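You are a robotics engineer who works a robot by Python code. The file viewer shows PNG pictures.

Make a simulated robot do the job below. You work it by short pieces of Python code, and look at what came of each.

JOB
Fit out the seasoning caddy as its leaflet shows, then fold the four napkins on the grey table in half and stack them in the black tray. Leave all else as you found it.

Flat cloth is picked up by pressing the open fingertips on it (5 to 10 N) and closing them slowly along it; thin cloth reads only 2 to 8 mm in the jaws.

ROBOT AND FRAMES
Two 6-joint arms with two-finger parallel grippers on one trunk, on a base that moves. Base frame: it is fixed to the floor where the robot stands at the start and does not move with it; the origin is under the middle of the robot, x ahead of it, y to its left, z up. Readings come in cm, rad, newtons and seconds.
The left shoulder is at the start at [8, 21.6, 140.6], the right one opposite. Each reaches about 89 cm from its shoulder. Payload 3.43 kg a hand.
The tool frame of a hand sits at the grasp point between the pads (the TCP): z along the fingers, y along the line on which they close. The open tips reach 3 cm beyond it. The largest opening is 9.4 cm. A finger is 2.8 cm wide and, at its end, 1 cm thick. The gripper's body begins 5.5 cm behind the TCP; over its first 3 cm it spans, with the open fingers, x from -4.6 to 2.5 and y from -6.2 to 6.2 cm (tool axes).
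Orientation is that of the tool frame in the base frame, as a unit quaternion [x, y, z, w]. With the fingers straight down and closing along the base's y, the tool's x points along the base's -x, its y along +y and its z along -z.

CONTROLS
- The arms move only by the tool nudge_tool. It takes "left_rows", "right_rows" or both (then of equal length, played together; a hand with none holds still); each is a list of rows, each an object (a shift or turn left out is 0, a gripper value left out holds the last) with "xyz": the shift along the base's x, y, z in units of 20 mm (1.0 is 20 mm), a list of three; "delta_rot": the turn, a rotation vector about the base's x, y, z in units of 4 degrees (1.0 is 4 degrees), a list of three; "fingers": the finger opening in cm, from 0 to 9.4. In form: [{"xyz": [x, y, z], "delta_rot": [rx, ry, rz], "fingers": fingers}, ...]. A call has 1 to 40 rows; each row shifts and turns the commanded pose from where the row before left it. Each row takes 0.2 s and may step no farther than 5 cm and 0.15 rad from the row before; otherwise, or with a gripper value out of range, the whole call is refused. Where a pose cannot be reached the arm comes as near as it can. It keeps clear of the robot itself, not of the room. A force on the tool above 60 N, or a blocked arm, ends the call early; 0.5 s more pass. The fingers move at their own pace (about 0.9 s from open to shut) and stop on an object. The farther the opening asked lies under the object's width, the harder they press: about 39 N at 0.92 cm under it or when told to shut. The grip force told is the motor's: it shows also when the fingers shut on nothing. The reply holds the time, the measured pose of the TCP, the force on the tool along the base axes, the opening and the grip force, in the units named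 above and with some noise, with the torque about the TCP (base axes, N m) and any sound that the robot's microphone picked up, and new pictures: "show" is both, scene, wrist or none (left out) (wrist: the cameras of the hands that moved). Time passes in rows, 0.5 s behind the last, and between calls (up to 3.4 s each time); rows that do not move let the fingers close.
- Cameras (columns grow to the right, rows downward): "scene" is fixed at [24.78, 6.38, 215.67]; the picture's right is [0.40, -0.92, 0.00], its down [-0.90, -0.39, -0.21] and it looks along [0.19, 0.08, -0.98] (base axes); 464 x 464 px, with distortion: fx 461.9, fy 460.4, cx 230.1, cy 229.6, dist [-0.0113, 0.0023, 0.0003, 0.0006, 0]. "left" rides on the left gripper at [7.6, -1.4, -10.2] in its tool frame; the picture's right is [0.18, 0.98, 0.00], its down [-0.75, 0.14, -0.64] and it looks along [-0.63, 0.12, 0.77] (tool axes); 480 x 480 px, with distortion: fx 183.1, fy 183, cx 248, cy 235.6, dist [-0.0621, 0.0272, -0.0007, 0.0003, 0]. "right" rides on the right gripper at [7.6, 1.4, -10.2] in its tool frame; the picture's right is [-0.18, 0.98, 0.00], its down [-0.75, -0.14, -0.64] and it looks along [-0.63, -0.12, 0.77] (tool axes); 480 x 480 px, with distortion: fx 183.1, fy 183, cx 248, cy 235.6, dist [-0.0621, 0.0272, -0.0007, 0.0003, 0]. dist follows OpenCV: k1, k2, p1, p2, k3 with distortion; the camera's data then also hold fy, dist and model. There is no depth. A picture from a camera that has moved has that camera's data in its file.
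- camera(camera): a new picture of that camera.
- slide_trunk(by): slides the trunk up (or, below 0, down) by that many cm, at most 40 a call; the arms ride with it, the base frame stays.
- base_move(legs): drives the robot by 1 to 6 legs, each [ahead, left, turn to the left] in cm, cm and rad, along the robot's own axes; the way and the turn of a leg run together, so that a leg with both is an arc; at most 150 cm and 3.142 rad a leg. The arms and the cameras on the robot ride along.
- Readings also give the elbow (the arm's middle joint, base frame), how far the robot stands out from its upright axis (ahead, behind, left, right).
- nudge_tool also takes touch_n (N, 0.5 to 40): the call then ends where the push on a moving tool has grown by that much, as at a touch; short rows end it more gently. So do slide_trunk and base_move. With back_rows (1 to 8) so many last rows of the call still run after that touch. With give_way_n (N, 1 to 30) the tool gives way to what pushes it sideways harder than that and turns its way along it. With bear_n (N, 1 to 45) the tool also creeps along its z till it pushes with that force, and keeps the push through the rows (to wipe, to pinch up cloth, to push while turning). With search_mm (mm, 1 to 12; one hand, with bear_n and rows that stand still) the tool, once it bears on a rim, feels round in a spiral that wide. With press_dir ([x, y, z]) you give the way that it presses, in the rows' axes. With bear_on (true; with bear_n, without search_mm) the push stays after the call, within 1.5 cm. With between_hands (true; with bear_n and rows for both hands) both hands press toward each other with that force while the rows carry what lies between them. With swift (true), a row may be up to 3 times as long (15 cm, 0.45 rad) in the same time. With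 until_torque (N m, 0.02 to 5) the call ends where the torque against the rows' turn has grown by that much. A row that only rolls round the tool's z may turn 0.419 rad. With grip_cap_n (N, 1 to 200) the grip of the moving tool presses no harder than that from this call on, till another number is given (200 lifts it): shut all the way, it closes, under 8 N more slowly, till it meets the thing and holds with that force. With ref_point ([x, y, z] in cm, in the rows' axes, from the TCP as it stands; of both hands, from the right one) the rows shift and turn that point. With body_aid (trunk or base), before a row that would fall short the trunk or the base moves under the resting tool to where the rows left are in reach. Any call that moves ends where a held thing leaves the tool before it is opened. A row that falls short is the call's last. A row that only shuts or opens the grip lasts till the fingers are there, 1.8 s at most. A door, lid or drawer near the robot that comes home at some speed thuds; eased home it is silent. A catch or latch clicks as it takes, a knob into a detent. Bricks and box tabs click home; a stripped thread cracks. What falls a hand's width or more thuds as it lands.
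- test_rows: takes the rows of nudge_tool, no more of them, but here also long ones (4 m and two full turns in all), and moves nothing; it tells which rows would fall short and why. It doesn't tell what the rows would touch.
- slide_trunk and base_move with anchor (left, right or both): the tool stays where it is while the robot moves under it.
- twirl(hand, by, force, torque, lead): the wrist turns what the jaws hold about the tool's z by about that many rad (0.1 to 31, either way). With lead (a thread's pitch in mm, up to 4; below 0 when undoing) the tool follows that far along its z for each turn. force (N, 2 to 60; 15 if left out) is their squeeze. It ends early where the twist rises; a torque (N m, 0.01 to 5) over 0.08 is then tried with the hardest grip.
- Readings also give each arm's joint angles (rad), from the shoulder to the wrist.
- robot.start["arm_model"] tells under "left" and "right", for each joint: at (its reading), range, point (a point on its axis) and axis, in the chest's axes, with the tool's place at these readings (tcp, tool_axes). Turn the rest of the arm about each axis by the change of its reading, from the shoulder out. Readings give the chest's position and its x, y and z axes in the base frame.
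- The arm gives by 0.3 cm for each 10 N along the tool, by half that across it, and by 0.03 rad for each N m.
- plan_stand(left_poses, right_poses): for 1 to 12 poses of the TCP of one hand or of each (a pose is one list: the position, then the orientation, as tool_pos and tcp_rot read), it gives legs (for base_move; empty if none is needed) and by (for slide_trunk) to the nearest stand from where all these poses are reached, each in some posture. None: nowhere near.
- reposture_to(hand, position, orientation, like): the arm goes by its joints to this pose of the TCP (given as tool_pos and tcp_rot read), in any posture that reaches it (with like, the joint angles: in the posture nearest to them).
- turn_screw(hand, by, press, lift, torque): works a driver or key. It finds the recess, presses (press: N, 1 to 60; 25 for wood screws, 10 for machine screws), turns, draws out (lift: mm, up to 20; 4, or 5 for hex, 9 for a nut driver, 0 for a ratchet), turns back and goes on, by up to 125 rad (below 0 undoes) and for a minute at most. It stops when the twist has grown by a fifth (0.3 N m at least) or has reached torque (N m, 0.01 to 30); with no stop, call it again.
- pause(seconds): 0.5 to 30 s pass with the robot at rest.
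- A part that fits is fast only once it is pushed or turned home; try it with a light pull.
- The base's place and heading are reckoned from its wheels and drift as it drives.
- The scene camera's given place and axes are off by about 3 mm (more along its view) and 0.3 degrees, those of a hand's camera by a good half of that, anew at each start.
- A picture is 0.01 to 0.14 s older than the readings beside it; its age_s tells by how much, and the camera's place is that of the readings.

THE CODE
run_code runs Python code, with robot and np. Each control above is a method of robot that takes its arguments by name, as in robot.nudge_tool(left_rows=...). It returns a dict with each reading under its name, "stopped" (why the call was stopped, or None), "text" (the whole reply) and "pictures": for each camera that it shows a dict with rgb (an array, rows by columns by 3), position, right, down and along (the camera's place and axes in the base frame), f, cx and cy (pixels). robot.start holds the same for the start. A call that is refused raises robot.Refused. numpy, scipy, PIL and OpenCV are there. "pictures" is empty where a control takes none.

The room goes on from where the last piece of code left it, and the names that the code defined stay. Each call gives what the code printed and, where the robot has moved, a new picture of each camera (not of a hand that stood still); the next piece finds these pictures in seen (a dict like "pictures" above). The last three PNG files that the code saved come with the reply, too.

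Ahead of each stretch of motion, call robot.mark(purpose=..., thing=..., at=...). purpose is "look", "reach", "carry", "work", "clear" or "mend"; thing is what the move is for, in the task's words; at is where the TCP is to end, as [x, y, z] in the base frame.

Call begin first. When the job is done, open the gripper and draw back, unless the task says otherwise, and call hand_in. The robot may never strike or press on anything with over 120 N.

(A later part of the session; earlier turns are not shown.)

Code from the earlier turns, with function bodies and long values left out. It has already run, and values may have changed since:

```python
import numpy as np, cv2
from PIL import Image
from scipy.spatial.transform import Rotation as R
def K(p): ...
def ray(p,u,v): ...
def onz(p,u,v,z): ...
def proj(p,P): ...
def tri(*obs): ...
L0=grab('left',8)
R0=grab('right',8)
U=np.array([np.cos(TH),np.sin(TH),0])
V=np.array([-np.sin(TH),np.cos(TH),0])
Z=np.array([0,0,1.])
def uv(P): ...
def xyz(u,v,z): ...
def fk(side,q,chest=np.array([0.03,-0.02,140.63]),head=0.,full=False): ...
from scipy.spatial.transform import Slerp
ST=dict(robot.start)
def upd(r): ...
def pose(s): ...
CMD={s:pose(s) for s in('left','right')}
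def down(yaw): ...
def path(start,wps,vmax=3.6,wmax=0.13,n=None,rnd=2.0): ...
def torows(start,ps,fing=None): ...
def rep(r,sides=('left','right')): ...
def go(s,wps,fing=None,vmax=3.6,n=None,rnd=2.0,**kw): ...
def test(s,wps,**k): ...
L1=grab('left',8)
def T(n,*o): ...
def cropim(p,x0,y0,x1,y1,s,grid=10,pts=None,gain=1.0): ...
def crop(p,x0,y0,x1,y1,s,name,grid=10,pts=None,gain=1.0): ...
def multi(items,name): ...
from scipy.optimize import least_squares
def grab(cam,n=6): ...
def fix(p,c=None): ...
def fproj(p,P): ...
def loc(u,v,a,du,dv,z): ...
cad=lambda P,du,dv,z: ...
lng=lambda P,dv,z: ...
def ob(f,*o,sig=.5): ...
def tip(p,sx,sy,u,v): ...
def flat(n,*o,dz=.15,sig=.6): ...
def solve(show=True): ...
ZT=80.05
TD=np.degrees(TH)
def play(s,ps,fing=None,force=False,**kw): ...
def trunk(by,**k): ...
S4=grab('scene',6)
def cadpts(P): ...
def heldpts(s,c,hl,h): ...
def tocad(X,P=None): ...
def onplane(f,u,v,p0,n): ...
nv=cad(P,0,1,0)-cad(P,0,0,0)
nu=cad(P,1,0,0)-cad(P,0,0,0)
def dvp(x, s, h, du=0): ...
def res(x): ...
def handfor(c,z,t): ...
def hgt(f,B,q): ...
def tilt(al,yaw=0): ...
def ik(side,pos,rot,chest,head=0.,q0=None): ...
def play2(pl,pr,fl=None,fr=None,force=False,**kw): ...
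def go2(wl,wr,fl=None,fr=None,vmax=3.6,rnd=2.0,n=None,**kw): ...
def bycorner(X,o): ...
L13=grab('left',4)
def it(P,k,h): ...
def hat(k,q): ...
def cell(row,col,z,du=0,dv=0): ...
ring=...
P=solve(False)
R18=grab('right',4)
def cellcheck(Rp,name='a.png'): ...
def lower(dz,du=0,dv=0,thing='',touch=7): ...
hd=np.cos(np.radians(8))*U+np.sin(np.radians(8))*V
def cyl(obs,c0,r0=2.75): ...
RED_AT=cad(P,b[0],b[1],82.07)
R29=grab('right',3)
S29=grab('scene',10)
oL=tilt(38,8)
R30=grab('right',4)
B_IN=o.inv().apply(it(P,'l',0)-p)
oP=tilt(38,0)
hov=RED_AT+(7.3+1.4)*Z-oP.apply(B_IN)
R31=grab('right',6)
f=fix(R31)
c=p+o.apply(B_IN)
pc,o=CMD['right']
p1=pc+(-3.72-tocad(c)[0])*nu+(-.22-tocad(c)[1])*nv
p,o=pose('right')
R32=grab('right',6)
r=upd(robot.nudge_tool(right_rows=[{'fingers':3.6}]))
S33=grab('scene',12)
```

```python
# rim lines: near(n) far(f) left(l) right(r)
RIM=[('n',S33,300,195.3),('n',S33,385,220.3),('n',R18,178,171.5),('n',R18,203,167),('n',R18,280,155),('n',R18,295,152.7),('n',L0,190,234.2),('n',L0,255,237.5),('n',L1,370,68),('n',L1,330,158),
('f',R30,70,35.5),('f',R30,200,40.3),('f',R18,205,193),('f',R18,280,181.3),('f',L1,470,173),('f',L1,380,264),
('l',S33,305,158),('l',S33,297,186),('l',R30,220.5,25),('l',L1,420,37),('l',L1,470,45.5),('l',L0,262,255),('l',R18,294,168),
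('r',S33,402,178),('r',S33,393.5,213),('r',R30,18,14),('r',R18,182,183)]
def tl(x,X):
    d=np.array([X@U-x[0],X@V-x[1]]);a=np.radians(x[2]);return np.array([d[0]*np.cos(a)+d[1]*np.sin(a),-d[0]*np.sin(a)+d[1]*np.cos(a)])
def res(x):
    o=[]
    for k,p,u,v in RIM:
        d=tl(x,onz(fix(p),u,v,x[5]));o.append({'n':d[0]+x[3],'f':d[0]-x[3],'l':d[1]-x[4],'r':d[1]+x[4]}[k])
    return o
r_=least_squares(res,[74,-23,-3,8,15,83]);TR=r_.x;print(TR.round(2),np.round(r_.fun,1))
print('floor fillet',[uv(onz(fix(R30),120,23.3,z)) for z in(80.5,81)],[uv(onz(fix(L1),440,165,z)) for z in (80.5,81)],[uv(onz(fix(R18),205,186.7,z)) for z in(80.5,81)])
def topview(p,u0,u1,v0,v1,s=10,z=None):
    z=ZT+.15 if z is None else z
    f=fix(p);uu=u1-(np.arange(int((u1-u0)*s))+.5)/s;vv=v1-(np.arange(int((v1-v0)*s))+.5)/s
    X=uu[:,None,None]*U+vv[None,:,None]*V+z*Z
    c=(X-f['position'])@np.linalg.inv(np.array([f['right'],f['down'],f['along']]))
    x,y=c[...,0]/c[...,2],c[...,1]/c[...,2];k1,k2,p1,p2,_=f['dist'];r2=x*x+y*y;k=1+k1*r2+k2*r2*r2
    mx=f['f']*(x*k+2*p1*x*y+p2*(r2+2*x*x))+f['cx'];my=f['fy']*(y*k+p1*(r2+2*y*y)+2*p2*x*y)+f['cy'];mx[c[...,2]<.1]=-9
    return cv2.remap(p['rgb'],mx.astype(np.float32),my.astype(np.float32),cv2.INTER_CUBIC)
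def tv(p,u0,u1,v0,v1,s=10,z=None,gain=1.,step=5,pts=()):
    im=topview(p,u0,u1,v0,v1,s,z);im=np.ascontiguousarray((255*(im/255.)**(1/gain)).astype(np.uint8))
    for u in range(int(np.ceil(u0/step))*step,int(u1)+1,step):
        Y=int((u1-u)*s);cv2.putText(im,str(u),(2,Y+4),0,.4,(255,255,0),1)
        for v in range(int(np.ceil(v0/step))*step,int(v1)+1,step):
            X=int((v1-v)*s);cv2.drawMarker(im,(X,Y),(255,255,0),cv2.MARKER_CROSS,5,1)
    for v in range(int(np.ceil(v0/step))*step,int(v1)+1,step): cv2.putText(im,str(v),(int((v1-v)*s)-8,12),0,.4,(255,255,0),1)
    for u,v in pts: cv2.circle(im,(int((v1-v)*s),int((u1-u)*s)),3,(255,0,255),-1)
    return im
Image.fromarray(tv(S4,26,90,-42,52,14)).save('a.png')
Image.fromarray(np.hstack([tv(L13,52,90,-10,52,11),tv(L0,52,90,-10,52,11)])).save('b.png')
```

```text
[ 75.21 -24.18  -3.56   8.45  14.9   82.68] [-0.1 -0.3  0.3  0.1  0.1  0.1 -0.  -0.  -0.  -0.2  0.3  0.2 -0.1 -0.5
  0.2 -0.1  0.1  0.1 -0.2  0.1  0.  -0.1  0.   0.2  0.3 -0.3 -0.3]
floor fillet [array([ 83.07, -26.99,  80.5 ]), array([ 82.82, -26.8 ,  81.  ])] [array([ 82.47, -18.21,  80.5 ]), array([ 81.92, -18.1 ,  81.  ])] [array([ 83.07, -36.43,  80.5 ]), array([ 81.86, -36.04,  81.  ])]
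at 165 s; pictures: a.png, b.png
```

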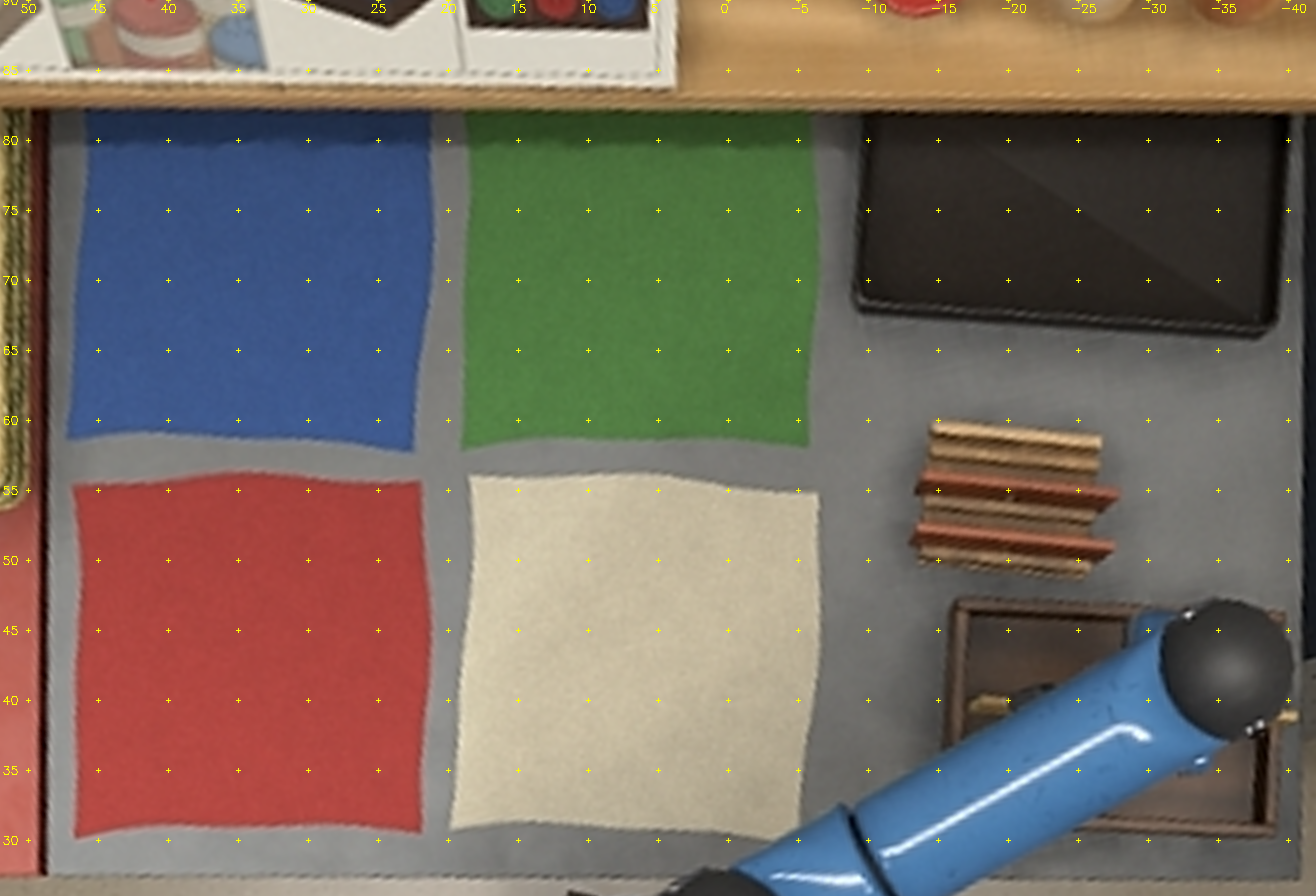

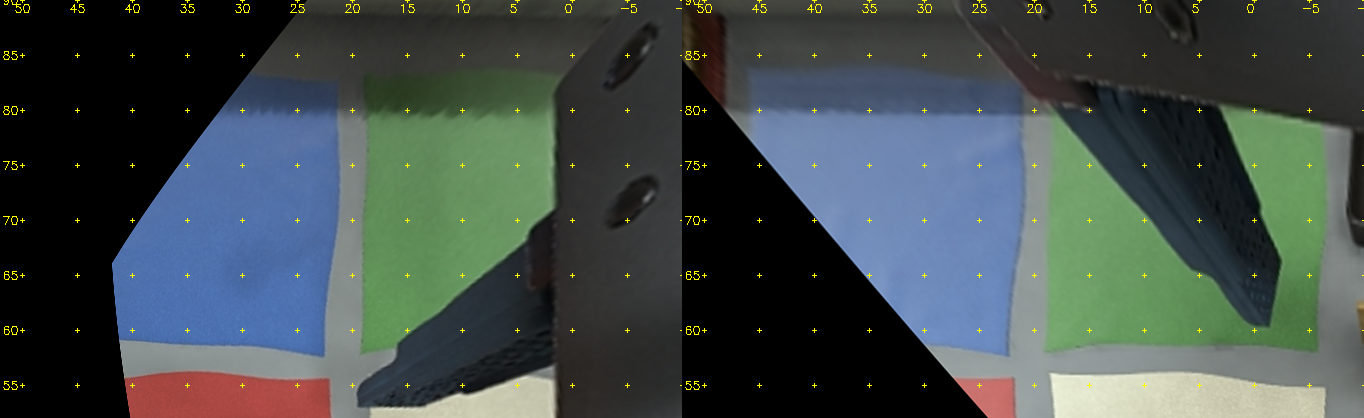

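```python
crop(S33,140,305,320,464,7,'a.png',gain=1.3)
crop(L13,0,60,160,330,5,'b.png',gain=1.3)
multi([(R29,0,0,480,200,3,1.6)],'c.png')
```

```text
at 165 s; pictures: a.png, b.png, c.png
```

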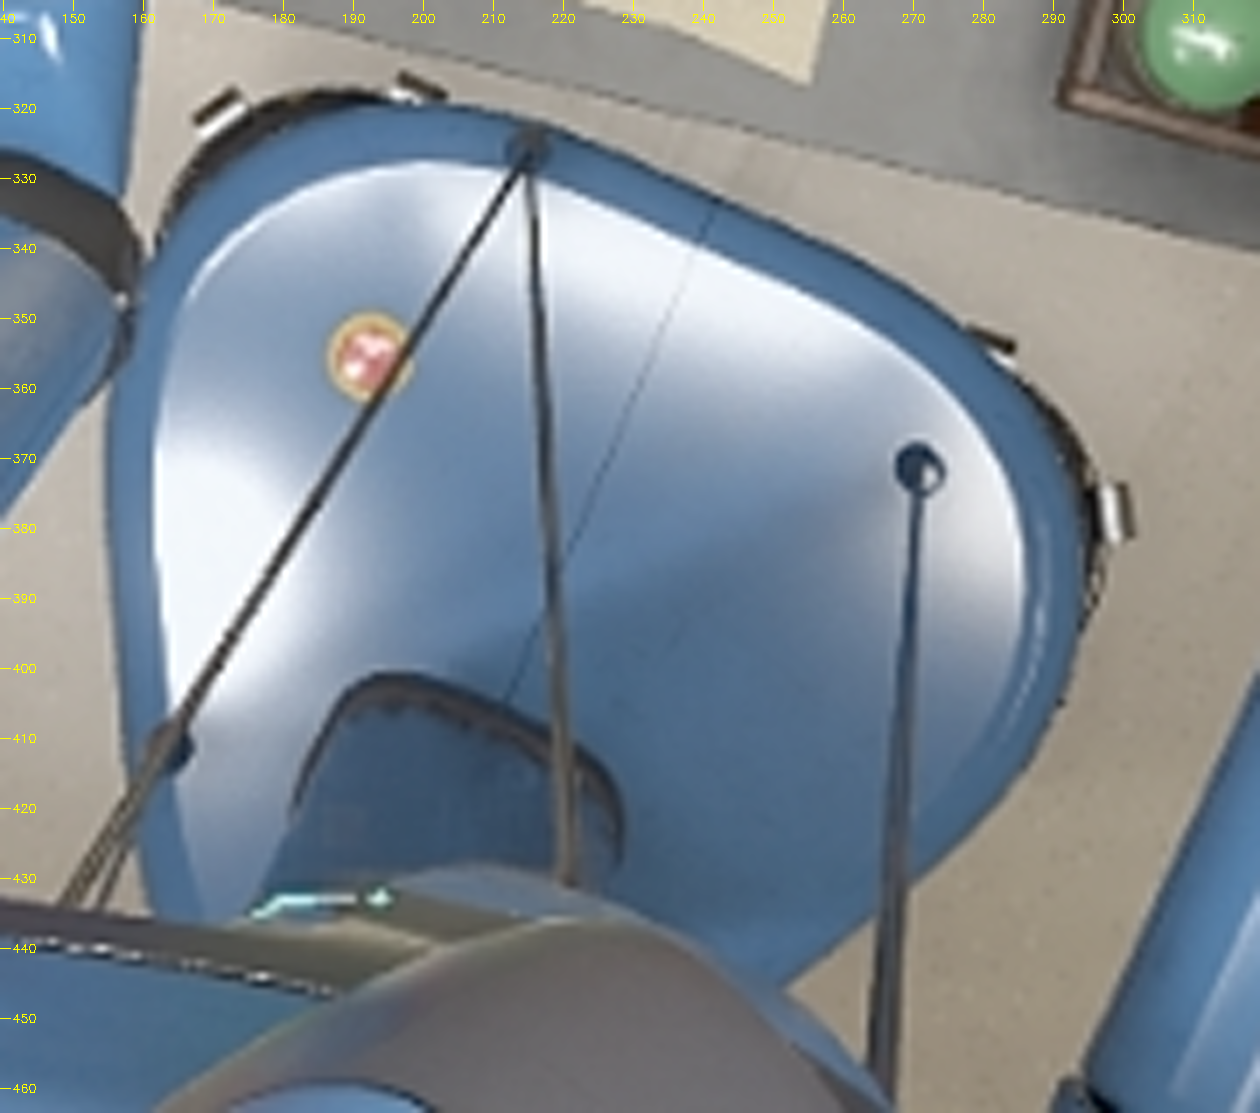

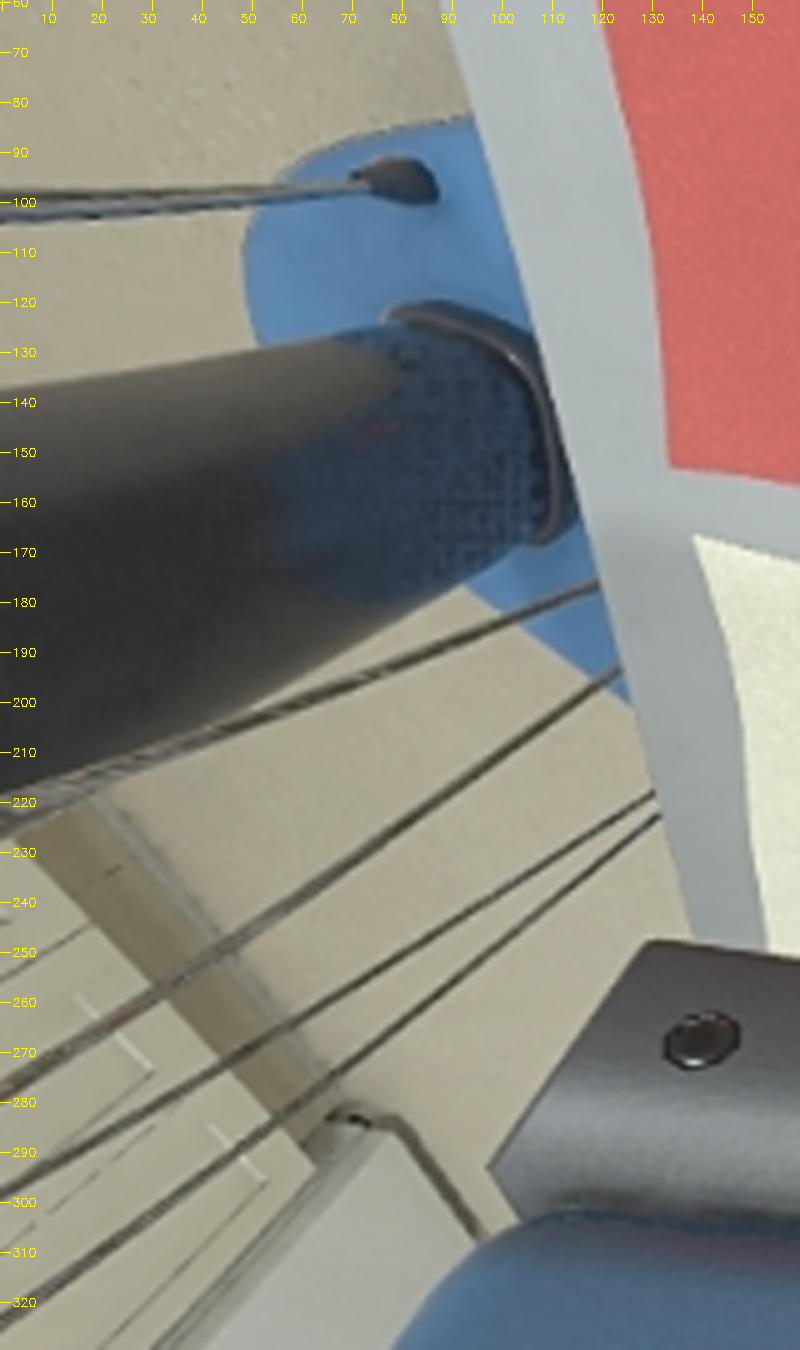

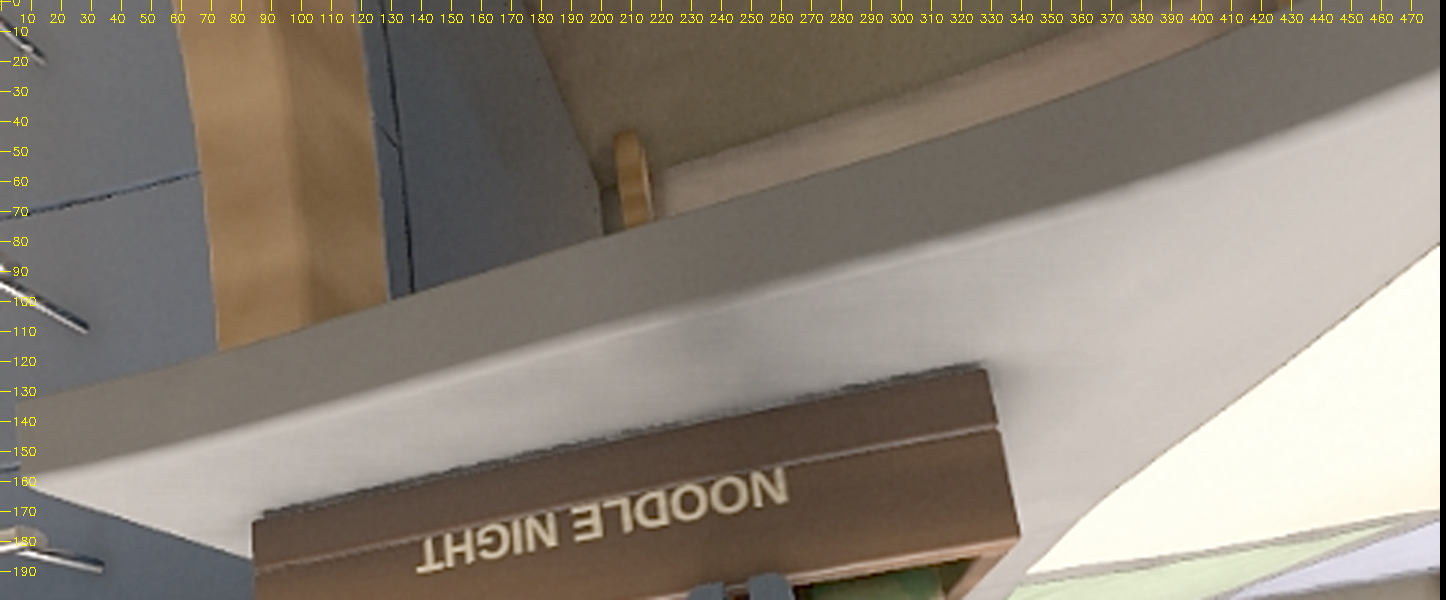

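```python
def line3(p1,a1,b1,p2,a2,b2):
    def pl(p,a,b):
        f=fix(p);o,d1=ray(f,*a);_,d2=ray(f,*b);n=np.cross(d1,d2);return n,n@o
    n1,c1=pl(p1,a1,b1);n2,c2=pl(p2,a2,b2)
    return [np.linalg.solve(np.array([n1,n2,Z]),[c1,c2,z]).round(1) for z in (30,76,110)]
print('A',line3(S33,(215,326),(149,433),L13,(119,176),(0,223)))
print('B',line3(S33,(215,326),(221.5,430),L13,(124,193),(0,278)))
print('C',line3(S33,(271,372),(265.5,460),L13,(131.5,223),(0,324)))
print('left anchor',tri((fix(S33),164.5,411.5),(fix(L13),81,95.5)))
print('base outline',[onz(fix(S33),*q,15).round(0)[:2].tolist() for q in [(170,319),(200,316),(242,333),(282,352),(301,378),(155,370),(290,407)]])
print('column',[onz(fix(S33),*q,30).round(0)[:2].tolist() for q in [(192,402),(226,415)]])
print('leg',uv(onz(fix(R29),61,0,70)),[uv(onz(fix(R29),*q,0)) for q in [(208,44)]], 'leg(R0)',uv(onz(fix(R0),277,78,0)))
def handrot(side,th,yaw=0):
    "closing across the fold line, cameras outward; th = lean of the fingers away from the robot"
    return R.from_euler('z',TD+yaw,degrees=True)*R.from_euler('y',-th,degrees=True)*down(90 if side=='left' else -90)
def tcp_from_tip(X,o): return X-o.apply([0,0,3.0])
def trayp(du,dv,z): return loc(TR[0],TR[1],TR[2],du,dv,z)
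NAP=dict(cream=((43.4,14.9),(42.6,-2.4)),red=((43.1,42.6),(43.1,25.2)),green=((70.6,14.8),(70.8,-2.5)),blue=((71.1,42.4),(70.5,25.0)))
def keyposes(name):
    out=[]
    for i,s in enumerate(('left','right')):
        u,v=NAP[name][i];sg=1 if s=='left' else -1
        ks=[(xyz(u,v,80.2),handrot(s,0)),(xyz(u,v,93),handrot(s,12 if u<50 else 25)),(trayp(7.3,8.7*sg,93),handrot(s,50,TR[2])),(trayp(-4.2,8.7*sg,81.8),handrot(s,25,TR[2]))]
        out+=[(s,tcp_from_tip(X,o),o) for X,o in ks]
    return out
L1_,L2_=36.4,31.97
def margins(s,pos,o,bu,bv,head,zc):
    "quick arm check from the wrist centre: reach, elbow and wrist-pitch margins"
    h=np.radians(TD+head);c=xyz(bu,bv,zc);sg=1 if s=='left' else -1
    sh=c+7.97*np.array([np.cos(h),np.sin(h),0])+21.57*sg*np.array([-np.sin(h),np.cos(h),0])
    zt=o.apply([0,0,1]);w=pos-20.5*zt;d=w-sh;D=np.linalg.norm(d);hz=np.hypot(*d[:2])
    if D>=L1_+L2_: return 67.3-D,0,0,0
    aw=np.arccos(np.clip((L2_**2+D*D-L1_**2)/(2*L2_*D),-1,1));el=np.arctan2(d[2],hz)+aw+np.radians(6.6)
    fa=np.r_[d[:2]/hz*np.cos(el),np.sin(el)];pitch=np.arccos(fa@zt)
    elb=w-L2_*np.r_[d[:2]/hz*np.cos(el-np.radians(6.6)),np.sin(el-np.radians(6.6))]
    return 67.3-D,D-27,(1.97-pitch)*30,elb[2]-88
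res_={}
for names in (['cream'],['green'],['red'],['blue'],['cream','green'],['red','blue'],['green','blue'],['cream','red'],list(NAP)):
    ks=sum([keyposes(n) for n in names],[]);best=[]
    for bu in (2,5,8,11):
      for bv in range(-8,22,3):
        for head in (-10,-5,0,5):
          for zc in range(116,147,3):
            best.append((min(min(margins(s,p,o,bu,bv,head,zc)) for s,p,o in ks),bu,bv,head,zc))
    best.sort(reverse=True);print(names,[(round(b[0],1),)+b[1:] for b in best[:3]],[(round(b[0],1),)+b[1:] for b in best if b[1]<=8][:1])
```

```text
A [array([21.1, 11.2, 30. ]), array([11.9, 11.5, 76. ]), array([  5.1,  11.8, 110. ])]
B [array([21.7, 10.7, 30. ]), array([12.6,  4.5, 76. ]), array([ 5.8e+00, -1.0e-01,  1.1e+02])]
C [array([ 14.8, -15.9,  30. ]), array([  8.1, -13.5,  76. ]), array([  3.1, -11.7, 110. ])]
left anchor (array([-15.16,  16.14,  27.42]), [0.27, 0.27])
base outline [[17.0, 30.0], [23.0, 19.0], [24.0, -0.0], [24.0, -19.0], [17.0, -30.0], [-4.0, 27.0], [4.0, -30.0]]
column [[-7.0, 8.0], [-6.0, -6.0]]
leg [ 26.35 -33.43  70.  ] [array([ 82.11, -37.18,   0.  ])] leg(R0) [ 30.95 -38.75   0.  ]
['cream'] [(np.float64(4.1), 11, -8, -10, 143), (np.float64(4.1), 11, -5, -10, 143), (np.float64(3.7), 11, -8, -5, 143)] [(np.float64(3.6), 8, -8, -10, 143)]
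['green'] [(np.float64(5.2), 11, -5, 5, 131), (np.float64(5.0), 11, -2, 0, 131), (np.float64(4.6), 11, -8, 5, 131)] [(np.float64(3.9), 8, -5, 5, 128)]
['red'] [(np.float64(1.2), 11, 4, -10, 140), (np.float64(0.9), 11, 1, -5, 140), (np.float64(0.9), 11, -5, 5, 140)] [(np.float64(0.4), 8, 1, -10, 140)]
['blue'] [(np.float64(0.0), 11, 7, 5, 125), (np.float64(-0.2), 11, 4, 5, 122), (np.float64(-0.3), 11, 10, 0, 125)] [(np.float64(-1.0), 8, 7, 5, 119)]
['cream', 'green'] [(np.float64(0.6), 11, -2, 0, 140), (np.float64(0.5), 11, -5, 5, 140), (np.float64(0.2), 11, -8, 5, 140)] [(np.float64(-1.0), 8, -5, 5, 140)]
['red', 'blue'] [(np.float64(-3.7), 11, 13, -5, 134), (np.float64(-3.7), 11, 16, -10, 134), (np.float64(-4.0), 11, 7, 5, 137)] [(np.float64(-4.9), 8, 7, 5, 134)]
['green', 'blue'] [(np.float64(-0.3), 11, 10, 0, 125), (np.float64(-0.4), 11, 7, 5, 125), (np.float64(-0.6), 11, 13, -5, 125)] [(np.float64(-1.5), 8, 7, 5, 122)]
['cream', 'red'] [(np.float64(1.2), 11, 4, -10, 140), (np.float64(0.9), 11, 1, -5, 140), (np.float64(0.8), 11, -2, 0, 140)] [(np.float64(0.4), 8, 1, -10, 140)]
['cream', 'red', 'green', 'blue'] [(np.float64(-4.0), 11, 7, 5, 137), (np.float64(-4.2), 11, 10, 0, 137), (np.float64(-4.5), 11, 7, 5, 134)] [(np.float64(-4.9), 8, 7, 5, 134)]
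at 165 s; pictures: none, as the robot has not moved
```

```python
def segd(a,b,c,d):
    t=np.linspace(0,1,12)[:,None];A=a+t*(b-a);B=c+t*(d-c);return np.linalg.norm(A[:,None]-B[None],axis=2).min()
BOT=[(cell('far',c,82),cell('far',c,94.6)) for c in 'LMR']
def shelfd(X):
    u,z=X@U,X[2];du=max(67.4-u,0);dz=max(115.4-z,z-117.1,0);return np.hypot(du,dz)
def margins(s,pos,o,bu,bv,head,zc):
    h=np.radians(TD+head);c=xyz(bu,bv,zc);sg=1 if s=='left' else -1
    sh=c+7.97*np.array([np.cos(h),np.sin(h),0])+21.57*sg*np.array([-np.sin(h),np.cos(h),0])
    zt=o.apply([0,0,1]);w=pos-20.5*zt;d=w-sh;D=np.linalg.norm(d);hz=np.hypot(*d[:2])
    if D>=L1_+L2_: return 67.6-D,9,9,9,9
    aw=np.arccos(np.clip((L2_**2+D*D-L1_**2)/(2*L2_*D),-1,1));e0=np.arctan2(d[2],hz)+aw;el=e0+np.radians(6.6)
    fa=np.r_[d[:2]/hz*np.cos(el),np.sin(el)];pitch=np.arccos(fa@zt)
    elb=w-L2_*np.r_[d[:2]/hz*np.cos(e0),np.sin(e0)];e2=w-31.5*fa
    cb=min(min(segd(e2,w,a,b)-4.2,segd(elb,sh,a,b)-6.5) for a,b in BOT)-1.5
    return 67.6-D,D-27,(1.97-pitch)*30,cb,min(elb[2],e2[2])-87
def keyposes(name,tray=True,pinch=True):
    out=[]
    for i,s in enumerate(('left','right')):
        u,v=NAP[name][i];sg=1 if s=='left' else -1;ks=[]
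        if pinch: ks+=[(xyz(u,v,80.2),handrot(s,0)),(xyz(u+(4 if u<50 else -2),v,93),handrot(s,15 if u<50 else 25))]
        if tray: ks+=[(trayp(7.3,8.7*sg,92),handrot(s,57,TR[2])),(trayp(-4.2,8.7*sg,81.8),handrot(s,27,TR[2]))]
        out+=[(s,tcp_from_tip(X,o),o) for X,o in ks]
    return out
def search(ks,name):
    best=[]
    for bu in (8,11):
      for bv in range(-8,15,2):
        for head in (-10,-5,0,5,10):
          for zc in range(125,146,2):
            m=99
            for s,p,o in ks:
                m=min(m,min(margins(s,p,o,bu,bv,head,zc)))
                if m<-3: break
            best.append((round(float(m),1),bu,bv,head,zc))
    best.sort(reverse=True);print(name,best[:5],[b for b in best if b[1]<=8][:1])
search(keyposes('cream')+keyposes('green',False)+keyposes('red',False),'c+g+r')
search(keyposes('cream')+keyposes('green',False),'c+g')
search(keyposes('cream')+keyposes('red',False),'c+r')
search(keyposes('blue'),'blue all')
search(keyposes('blue',False),'blue pinch')
```

```text
c+g+r [(1.2, 11, -2, 0, 139), (1.0, 11, -4, 5, 139), (0.9, 11, 2, -5, 139), (0.9, 11, -6, 5, 139), (0.8, 11, 0, 0, 139)] [(0.1, 8, -2, 0, 137)]
c+g [(1.2, 11, -2, 0, 139), (1.2, 11, -6, 5, 139), (1.0, 11, -4, 5, 139), (1.0, 11, -8, 5, 139), (0.9, 11, 2, -5, 139)] [(0.1, 8, -2, 0, 137)]
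c+r [(1.9, 11, 2, -10, 141), (1.7, 11, 4, -10, 139), (1.5, 11, 0, -5, 139), (1.4, 11, 2, -5, 139), (1.4, 11, 2, -10, 139)] [(1.1, 8, 2, -10, 139)]
blue all [(-2.0, 11, 12, -5, 131), (-2.0, 11, 10, 0, 131), (-2.0, 11, 4, 10, 133), (-2.1, 11, 14, -10, 129), (-2.3, 11, 10, -5, 129)] [(-2.6, 8, 12, -5, 125)]
blue pinch [(4.4, 11, 14, 10, 131), (3.9, 11, 12, 10, 129), (3.5, 11, 14, 10, 133), (3.4, 11, 14, 10, 129), (3.4, 11, 14, 5, 129)] [(3.4, 8, 14, 10, 127)]
at 165 s; pictures: none, as the robot has not moved
```

```python
def virt(X,o,stand):
    bu,bv,head,zc=stand;H=R.from_euler('z',TD+head,degrees=True)
    c=np.array(ST['chest position']);Hn=R.from_euler('z',ST['robot x, y, heading'][2])
    return c+Hn.apply(H.inv().apply(X-xyz(bu,bv,zc))),Hn*H.inv()*o
def cyc(name,s):
    i=0 if s=='left' else 1;sg=1-2*i;u,v=NAP[name][i];ta=TR[2]
    ks=[(xyz(u,v,88),handrot(s,0)),(xyz(u,v,80.2),handrot(s,0)),(xyz(u+(3 if u<50 else -2),v,93),handrot(s,12 if u<50 else 25)),
        (xyz(64,(v+TR[1]+8.7*sg)/2,94.5),handrot(s,38)),(trayp(-4,8.7*sg,94.5),handrot(s,50,ta)),(trayp(7.3,8.7*sg,92),handrot(s,57,ta)),(trayp(-4.2,8.7*sg,81.8),handrot(s,27,ta)),(trayp(-9,8.7*sg,90),handrot(s,27,ta))]
    return [(tcp_from_tip(X,o),o) for X,o in ks]
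STAND=(11,-1,0,139)
for name in ('cream','red','green'):
    rows={}
    for s in ('left','right'):
        first=[(CMD[s][0]+(10*Z if s=='right' else 0),CMD[s][1])]
        rows[s]=torows(CMD[s],first+[virt(X,o,STAND) for X,o in cyc(name,s)])
    print(name,robot.test_rows(left_rows=rows['left'],right_rows=rows['right'])['text'])
```

```text
cream every row is in reach
red right hand would fall short: row 2, 3, 4, 5 (row 2: the arm would meet the robot's body; short by 10.3 cm and 0.332 rad; another posture of the arm reaches the last pose; with body_aid the robot looks for a place from which the rows are in reach)
green every row is in reach
at 165 s; pictures: scene
```

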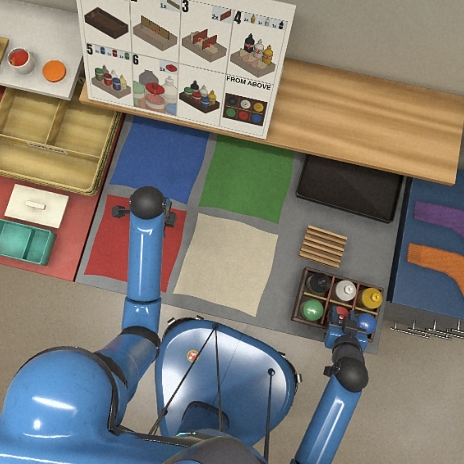

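```python
def vtest(name,stand,k0=0,k1=8):
    rows={}
    for s in ('left','right'):
        first=[(CMD[s][0]+(10*Z if s=='right' else 0),CMD[s][1])]
        rows[s]=torows(CMD[s],first+[virt(X,o,stand) for X,o in cyc(name,s)[k0:k1]])
    return robot.test_rows(left_rows=rows['left'],right_rows=rows['right'])['text']
ks=keyposes('red')
for st in [(8,2,0,137),(8,4,0,135),(8,0,5,137),(11,4,0,137),(11,0,5,139),(11,2,5,137),(11,6,0,135),(5,0,0,135),(11,-2,10,137)]:
    print(st,round(min(min(margins(s,p,o,*st)) for s,p,o in ks),1),vtest('red',st)[:150])
for st in [(11,10,10,139),(11,10,10,131),(11,8,10,137),(10,10,10,135)]:
    print('pinch',st,'red',vtest('red',st,0,3)[:110],'| blue',vtest('blue',st,0,3)[:110])
```

```text
(8, 2, 0, 137) -1.3 left hand would fall short: row 2, 7 (row 2: joint 5 at its end (1 is at the shoulder); short by 1.9 cm and 0.035 rad; another posture of the arm reac
(8, 4, 0, 135) -1.6 left hand would fall short: row 2, 4, 7 (row 2: joint 5 at its end (1 is at the shoulder); short by 5.9 cm and 0.122 rad; another posture of the arm r
(8, 0, 5, 137) -1.9 left hand would fall short: row 7, 8 (row 7: the arm is stretched; short by 1.3 cm and 0.017 rad; another posture of the arm reaches the last pose; wi
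(11, 4, 0, 137) -0.5 left hand would fall short: row 2 (row 2: joint 5 at its end (1 is at the shoulder); short by 2.1 cm and 0.035 rad; another posture of the arm reaches
(11, 0, 5, 139) -0.8 right hand would fall short: row 2, 3, 4, 5 (row 2: the arm would meet the robot's body; short by 3.6 cm and 0.122 rad; another posture of the arm rea
(11, 2, 5, 137) -0.9 left hand would fall short: row 2 (row 2: joint 5 at its end (1 is at the shoulder); short by 1.7 cm and 0.07 rad; another posture of the arm reaches 
(11, 6, 0, 135) -1.7 left hand would fall short: row 2, 4 (row 2: joint 5 at its end (1 is at the shoulder); short by 7.1 cm and 0.122 rad; another posture of the arm reac
(5, 0, 0, 135) -1.5 left hand would fall short: row 2, 4, 7 (row 2: joint 5 at its end (1 is at the shoulder); short by 6.1 cm and 0.105 rad; another posture of the arm r
(11, -2, 10, 137) -0.7 right hand would fall short: row 4 (row 4: the arm would meet the robot's body; short by 9.6 cm and 0.157 rad; another posture of the arm reaches the 
pinch (11, 10, 10, 139) red every row is in reach | blue right hand would fall short: row 3 (row 3: the arm is stretched; short by 1.0 cm and 0.0 rad; another posture 
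pinch (11, 10, 10, 131) red left hand would fall short: row 2, 3, 4 (row 2: joint 5 at its end (1 is at the shoulder); short by 9.0 cm and | blue every row is in reach
pinch (11, 8, 10, 137) red left hand would fall short: row 2 (row 2: joint 5 at its end (1 is at the shoulder); short by 1.4 cm and 0.07  | blue right hand would fall short: row 3, 4 (row 3: the arm is stretched; short by 1.1 cm and 0.0 rad; another postu
pinch (10, 10, 10, 135) red left hand would fall short: row 2, 4 (row 2: joint 5 at its end (1 is at the shoulder); short by 5.1 cm and 0. | blue every row is in reach
at 165 s; pictures: scene
```

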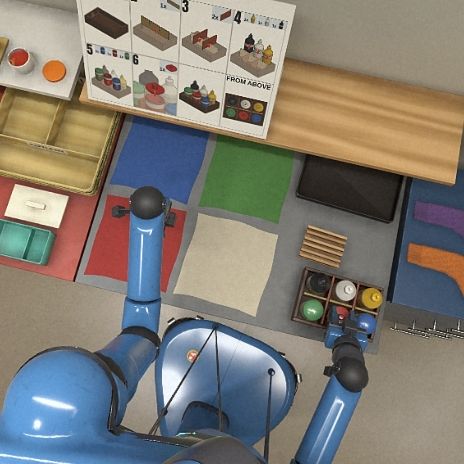

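```python
def cyc(name,s):
    i=0 if s=='left' else 1;sg=1-2*i;u,v=NAP[name][i];ta=TR[2]
    ks=[(xyz(u,v,85),handrot(s,0)),(xyz(u,v,80.2),handrot(s,0)),(xyz(u+(5 if u<50 else -2),v,93),handrot(s,12 if u<50 else 25)),
        (xyz(64,(v+TR[1]+8.7*sg)/2,94.5),handrot(s,38)),(trayp(-4,8.7*sg,94.5),handrot(s,50,ta)),(trayp(7.3,8.7*sg,92),handrot(s,57,ta)),(trayp(-4.2,8.7*sg,81.8),handrot(s,27,ta)),(trayp(-9,8.7*sg,90),handrot(s,27,ta))]
    return [(tcp_from_tip(X,o),o) for X,o in ks]
ks=[(s,p,o) for n in ('cream','red','green') for s in ('left','right') for p,o in cyc(n,s)]
cand=[]
for bu in (11,12):
  for bv in range(-1,7):
    for head in (-4,-2,0,2,4):
      for zc in (137,138,139):
        M=np.array([margins(s,p,o,bu,bv,head,zc) for s,p,o in ks]).min(0)
        if M.min()>-.1 and bv+.55*head>=2.4: cand.append((round(float(M.min()),1),(bu,bv,head,zc),M.round(1)))
cand.sort(key=lambda c:-c[0])
for m,st,M in cand[:16]: print(st,M,vtest('red',st)[:120])
```

```text
(12, 5, -4, 139) [-0.1  6.7  0.7  1.6 12.2] right hand would fall short: row 2, 3, 4, 5 (row 2: the arm would meet the robot's body; short by 9.6 cm and 0.332 rad;
at 165 s; pictures: scene
```

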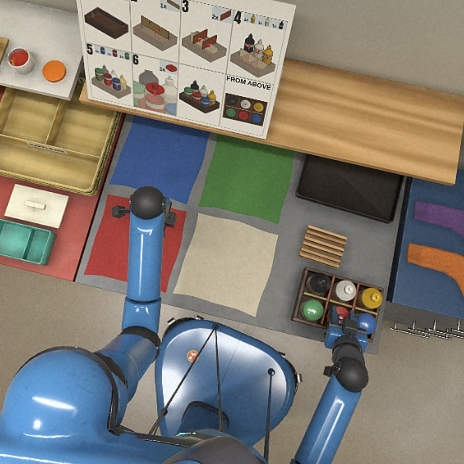

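```python
HOV={s:(tcp_from_tip(xyz(*NAP['cream'][i],86.5),handrot(s,0)),handrot(s,0)) for i,s in enumerate(('left','right'))}
vl=virt(*HOV['left'],STAND);vr=virt(*HOV['right'],STAND)
pc,oc_=CMD['right']
robot.mark(purpose='reach',thing='cream napkin',at=HOV['right'][0].tolist())
r=go2([vl],[(pc+7*Z-2*U,oc_),(vr[0]+4*Z-6*V,Slerp([0,1],R.concatenate([oc_,vr[1]]))(.75)),vr],fl=4.0,fr=4.0,vmax=3.4,rnd=1.5)
S34=grab('scene',12)
crop(S34,285,258,395,345,9,'a.png',gain=1.3)
```

```text
t 169.0 stopped: None
left uv [34.81  9.86 96.42] err [ 0.08 -0.06  0.05] rot err [-0.16  0.    0.16] F [-0.5, -1.7, -0.1] T [0.19, 0.14, 0.05] w 4.05 0.0 q [-0.227, -0.269, 0.0, 2.176, 0.002, -1.906, -1.34]
right uv [30.79 -6.94 96.27] err [-0.08  0.03 -0.1 ] rot err [ 0. -0.  0.] F [1.1, -0.7, -0.2] T [0.14, -0.06, -0.03] w 4.01 0.1 q [-0.709, -0.105, 0.0, 2.025, 0.0, -1.918, -0.862]
at 169 s; pictures: scene, right, left, a.png
```

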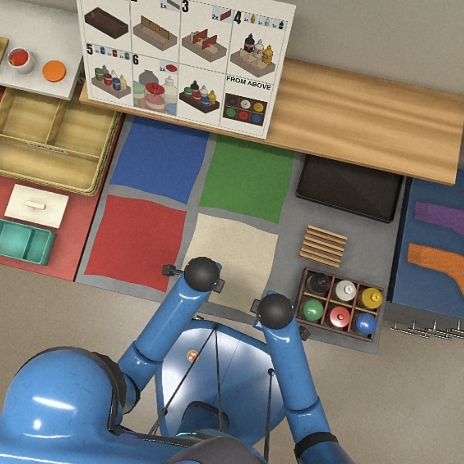

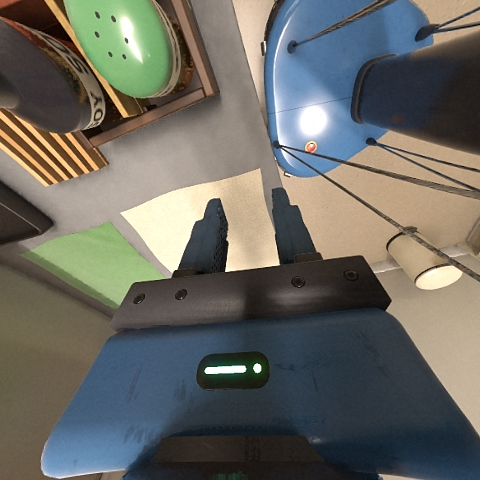

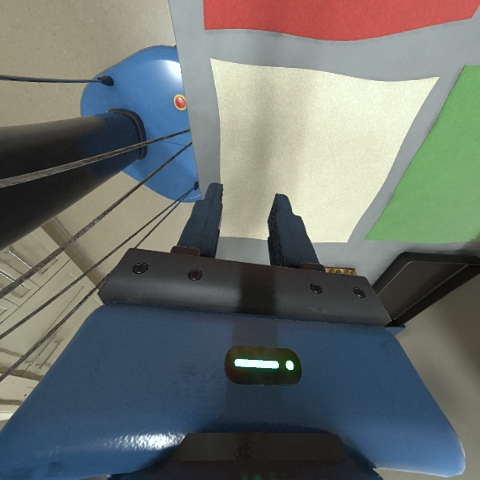

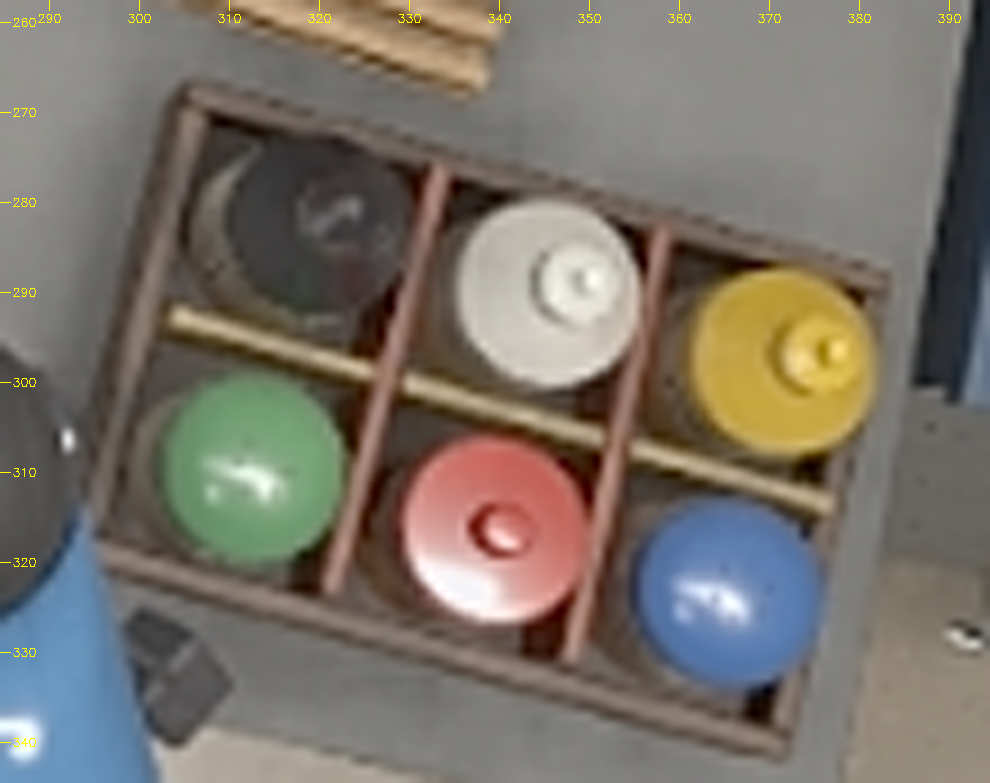

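```python
def drive(bu,bv,head,**k):
    x0,y0,h0=ST['robot x, y, heading'];T_=xyz(bu,bv,0)[:2]-[x0,y0];th=np.radians(TD+head)-h0
    d=np.array([np.cos(h0)*T_[0]+np.sin(h0)*T_[1],-np.sin(h0)*T_[0]+np.cos(h0)*T_[1]])
    if abs(th)>1e-4: d=np.linalg.solve(np.array([[np.sin(th),-(1-np.cos(th))],[1-np.cos(th),np.sin(th)]])/th,d)
    r=upd(robot.base_move(legs=[[float(d[0]),float(d[1]),float(th)]],**k))
    for s in CMD: CMD[s]=pose(s)
    rep(r);x,y,h=r['robot x, y, heading'];print('base',uv([x,y,0]),np.degrees(h)-TD);return r
robot.mark(purpose='reach',thing='cream napkin',at=HOV['right'][0].tolist())
r=drive(11,-1,0)
assert not r['stopped']
r=trunk(139-ST['chest position'][2])
L35=grab('left',6);R35=grab('right',6);S35=grab('scene',6)
Image.fromarray(np.hstack([tv(L35,26,62,-12,26,16,pts=NAP['cream']),tv(R35,26,62,-12,26,16,pts=NAP['cream'])])).save('a.png')
Image.fromarray(tv(S4,26,62,-12,26,16,pts=NAP['cream'])).save('b.png')
```

```text
t 170.7 stopped: None
left uv [43.32 14.49 96.48] err [0. 0. 0.] rot err [0. 0. 0.] F [0.1, -0.6, -0.1] T [0.06, -0.01, 0.03] w 4.05 0.0 q [-0.229, -0.269, 0.0, 2.175, 0.002, -1.906, -1.339]
right uv [42.36 -2.71 96.45] err [0. 0. 0.] rot err [0. 0. 0.] F [1.5, -0.2, -1.5] T [0.17, 0.33, -0.12] w 4.01 0.1 q [-0.709, -0.101, 0.0, 2.025, 0.0, -1.925, -0.862]
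base [11.06 -1.18  0.  ] -0.2881442989995442
t 172.1 stopped: None
left uv [43.59 14.5  89.53] err [0. 0. 0.] rot err [0. 0. 0.] F [-0.7, -0.2, 0.8] T [-0.06, -0.21, -0.03] w 4.05 0.0 q [-0.229, -0.269, 0.0, 2.175, 0.002, -1.906, -1.339]
right uv [42.59 -2.71 89.56] err [0. 0. 0.] rot err [0. 0. 0.] F [0.1, 0.4, -0.4] T [-0.04, -0.11, -0.12] w 4.01 0.1 q [-0.709, -0.101, 0.0, 2.025, 0.0, -1.925, -0.862]
[11.1, 0.68, 139.01]
at 172 s; pictures: scene, right, left, a.png, b.png
```

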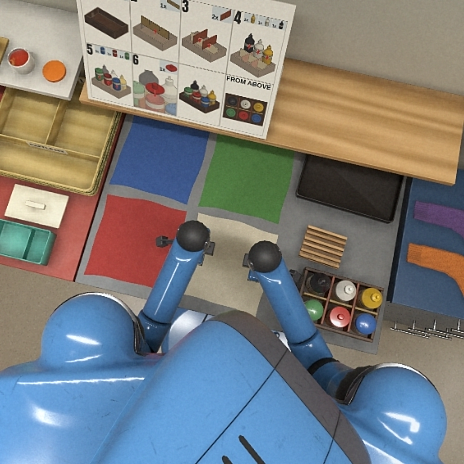

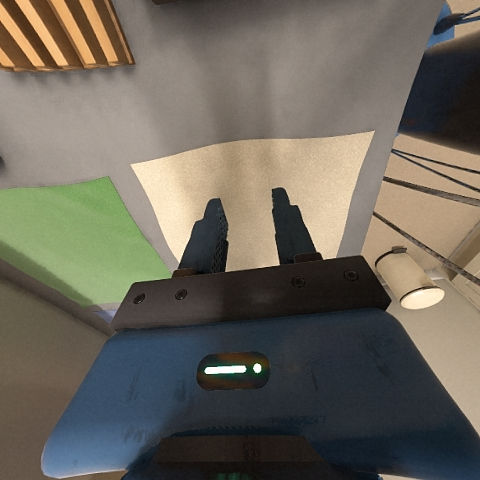

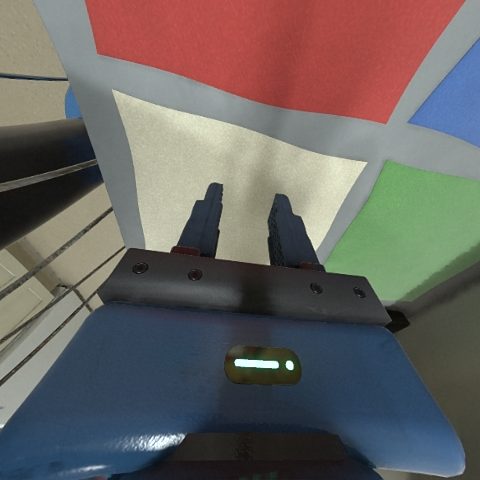

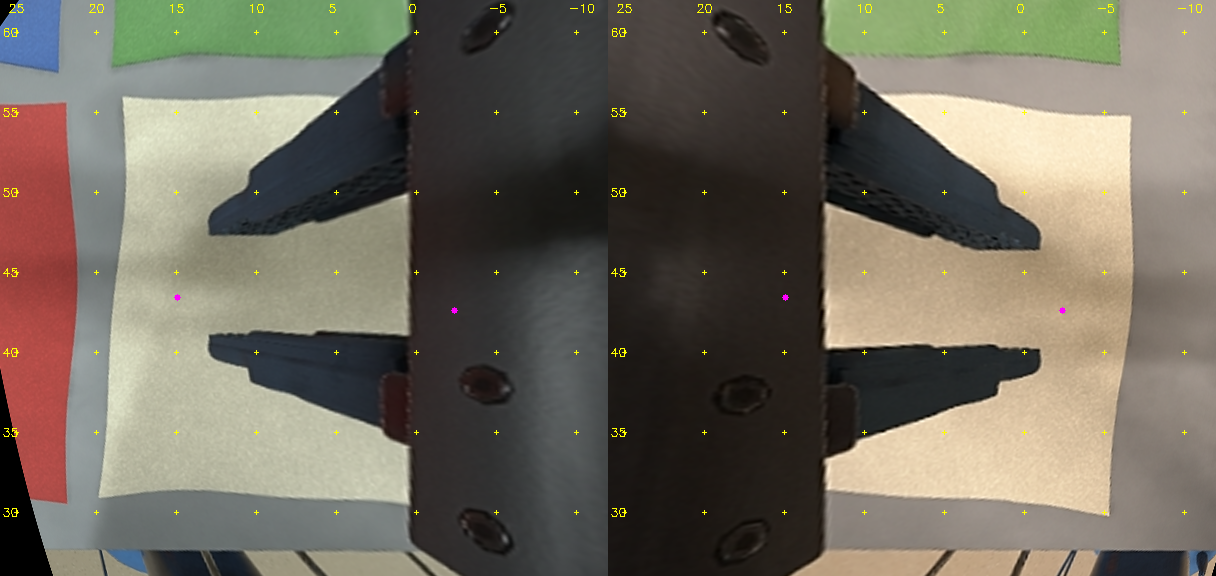

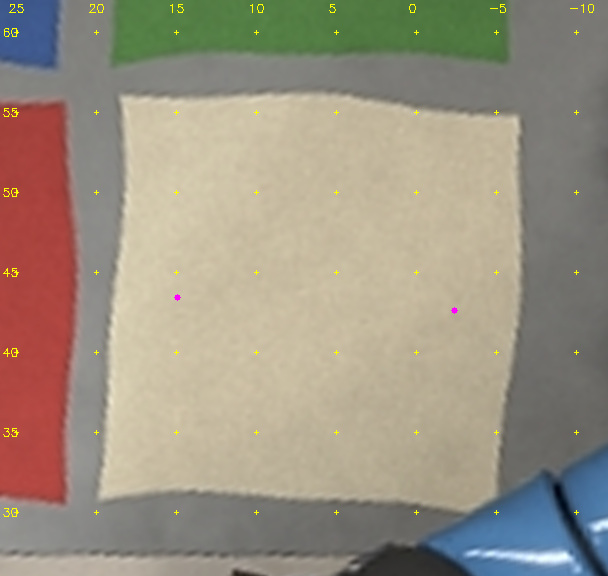

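```python
SIDES=('left','right')
def H2(pts,th,yaw):
    return [(tcp_from_tip(X,handrot(s,th,yaw)),handrot(s,th,yaw)) for s,X in zip(SIDES,pts)]
def tips(): return [uv(pose(s)[0]+pose(s)[1].apply([0,0,3.])) for s in SIDES]
def pinch(n_=7,w0=5.0):
    ws=[None]*4+list(np.arange(w0-.5,1.4,-.5))+[0.0,None,None,None]
    rows=[({'fingers':float(w)} if w is not None else {'xyz':[0,0,0]}) for w in ws]
    r=upd(robot.nudge_tool(left_rows=rows,right_rows=rows,bear_n=n_))
    for s in CMD: CMD[s]=pose(s)
    rep(r);print('tips',tips());return r
PIN=[xyz(43.55,14.9,0),xyz(42.65,-2.5,0)];YAW=-3.0
a=H2([X+82.5*Z for X in PIN],0,YAW);b=H2([X+80.55*Z for X in PIN],0,YAW)
robot.mark(purpose='reach',thing='cream napkin',at=b[1][0].tolist())
r=go2([a[0],b[0]],[a[1],b[1]],fl=5.0,fr=5.0,vmax=1.6,rnd=.5)
robot.mark(purpose='work',thing='cream napkin',at=b[1][0].tolist())
r=pinch()
print(r['text'])
```

```text
t 174.0 stopped: None
left uv [43.51 14.91 83.59] err [-0.04  0.01  0.04] rot err [-0.1   0.24  0.02] F [0.9, -0.9, -0.2] T [-0.12, 0.24, -0.01] w 5.03 0.0 q [-0.211, -0.291, 0.0, 2.005, 0.003, -1.716, -1.408]
right uv [42.65 -2.47 83.54] err [ 0.    0.03 -0.01] rot err [-0.07 -0.25  0.02] F [-0.5, 0.1, -0.1] T [0.01, -0.22, 0.08] w 5.0 0.0 q [-0.716, -0.122, 0.0, 1.854, -0.003, -1.731, -0.803]
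t 179.2 stopped: None
left uv [43.32 14.86 83.1 ] err [0. 0. 0.] rot err [0. 0. 0.] F [-3.7, -1.6, 5.6] T [-0.18, 0.01, 0.01] w 0.17 38.7 q [-0.215, -0.293, 0.0, 1.99, 0.002, -1.702, -1.407]
right uv [42.55 -2.43 83.11] err [0. 0. 0.] rot err [0. 0. 0.] F [-1.1, -0.7, 7.1] T [0.07, 0.09, 0.02] w 0.2 39.0 q [-0.716, -0.122, 0.0, 1.838, -0.002, -1.716, -0.805]
tips [array([43.31, 14.86, 80.1 ]), array([42.56, -2.43, 80.11])]
clock: 179.2
left_tool_pos: [40.0, 22.3, 83.1]
left_tcp_rot: [0.661, 0.75, -0.001, -0.001]
left_ft_force: [-3.7, -1.6, 5.6]
left_mean force: [-1.87, -1.28, 6.3]
left_ft_torque: [-0.18, 0.01, 0.01]
left_grip_width: 0.17
left_grip_force: 38.7
left_joint angles: [-0.215, -0.293, 0.0, 1.99, 0.002, -1.702, -1.407]
left_elbow: [8.3, 23.6, 103.3]
right_tool_pos: [42.31, 5.14, 83.11]
right_tcp_rot: [0.75, -0.661, 0.001, -0.001]
right_ft_force: [-1.1, -0.7, 7.1]
right_mean force: [-0.6, -0.35, 6.5]
right_ft_torque: [0.07, 0.09, 0.02]
right_grip_width: 0.2
right_grip_force: 39.0
right_joint angles: [-0.716, -0.122, 0.0, 1.838, -0.002, -1.716, -0.805]
right_elbow: [22.3, -19.7, 102.6]
left joints allow a turn about the tool's z of: [1.571, -4.363]
right joints allow a turn about the tool's z of: [3.665, -2.094]
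trunk travel left (down, up): [-72.2, 11.8]
robot x, y, heading: [11.12, 0.8, 0.173]
stands out: [37.0, 40.0, 33.0, 32.0]
chest position: [10.91, 0.59, 139.02]
chest axes: [[0.9844, 0.1759, 0.0015], [-0.1759, 0.9844, 0.0004], [-0.0014, -0.0006, 1.0]]
at 179 s; pictures: scene, right, left
```

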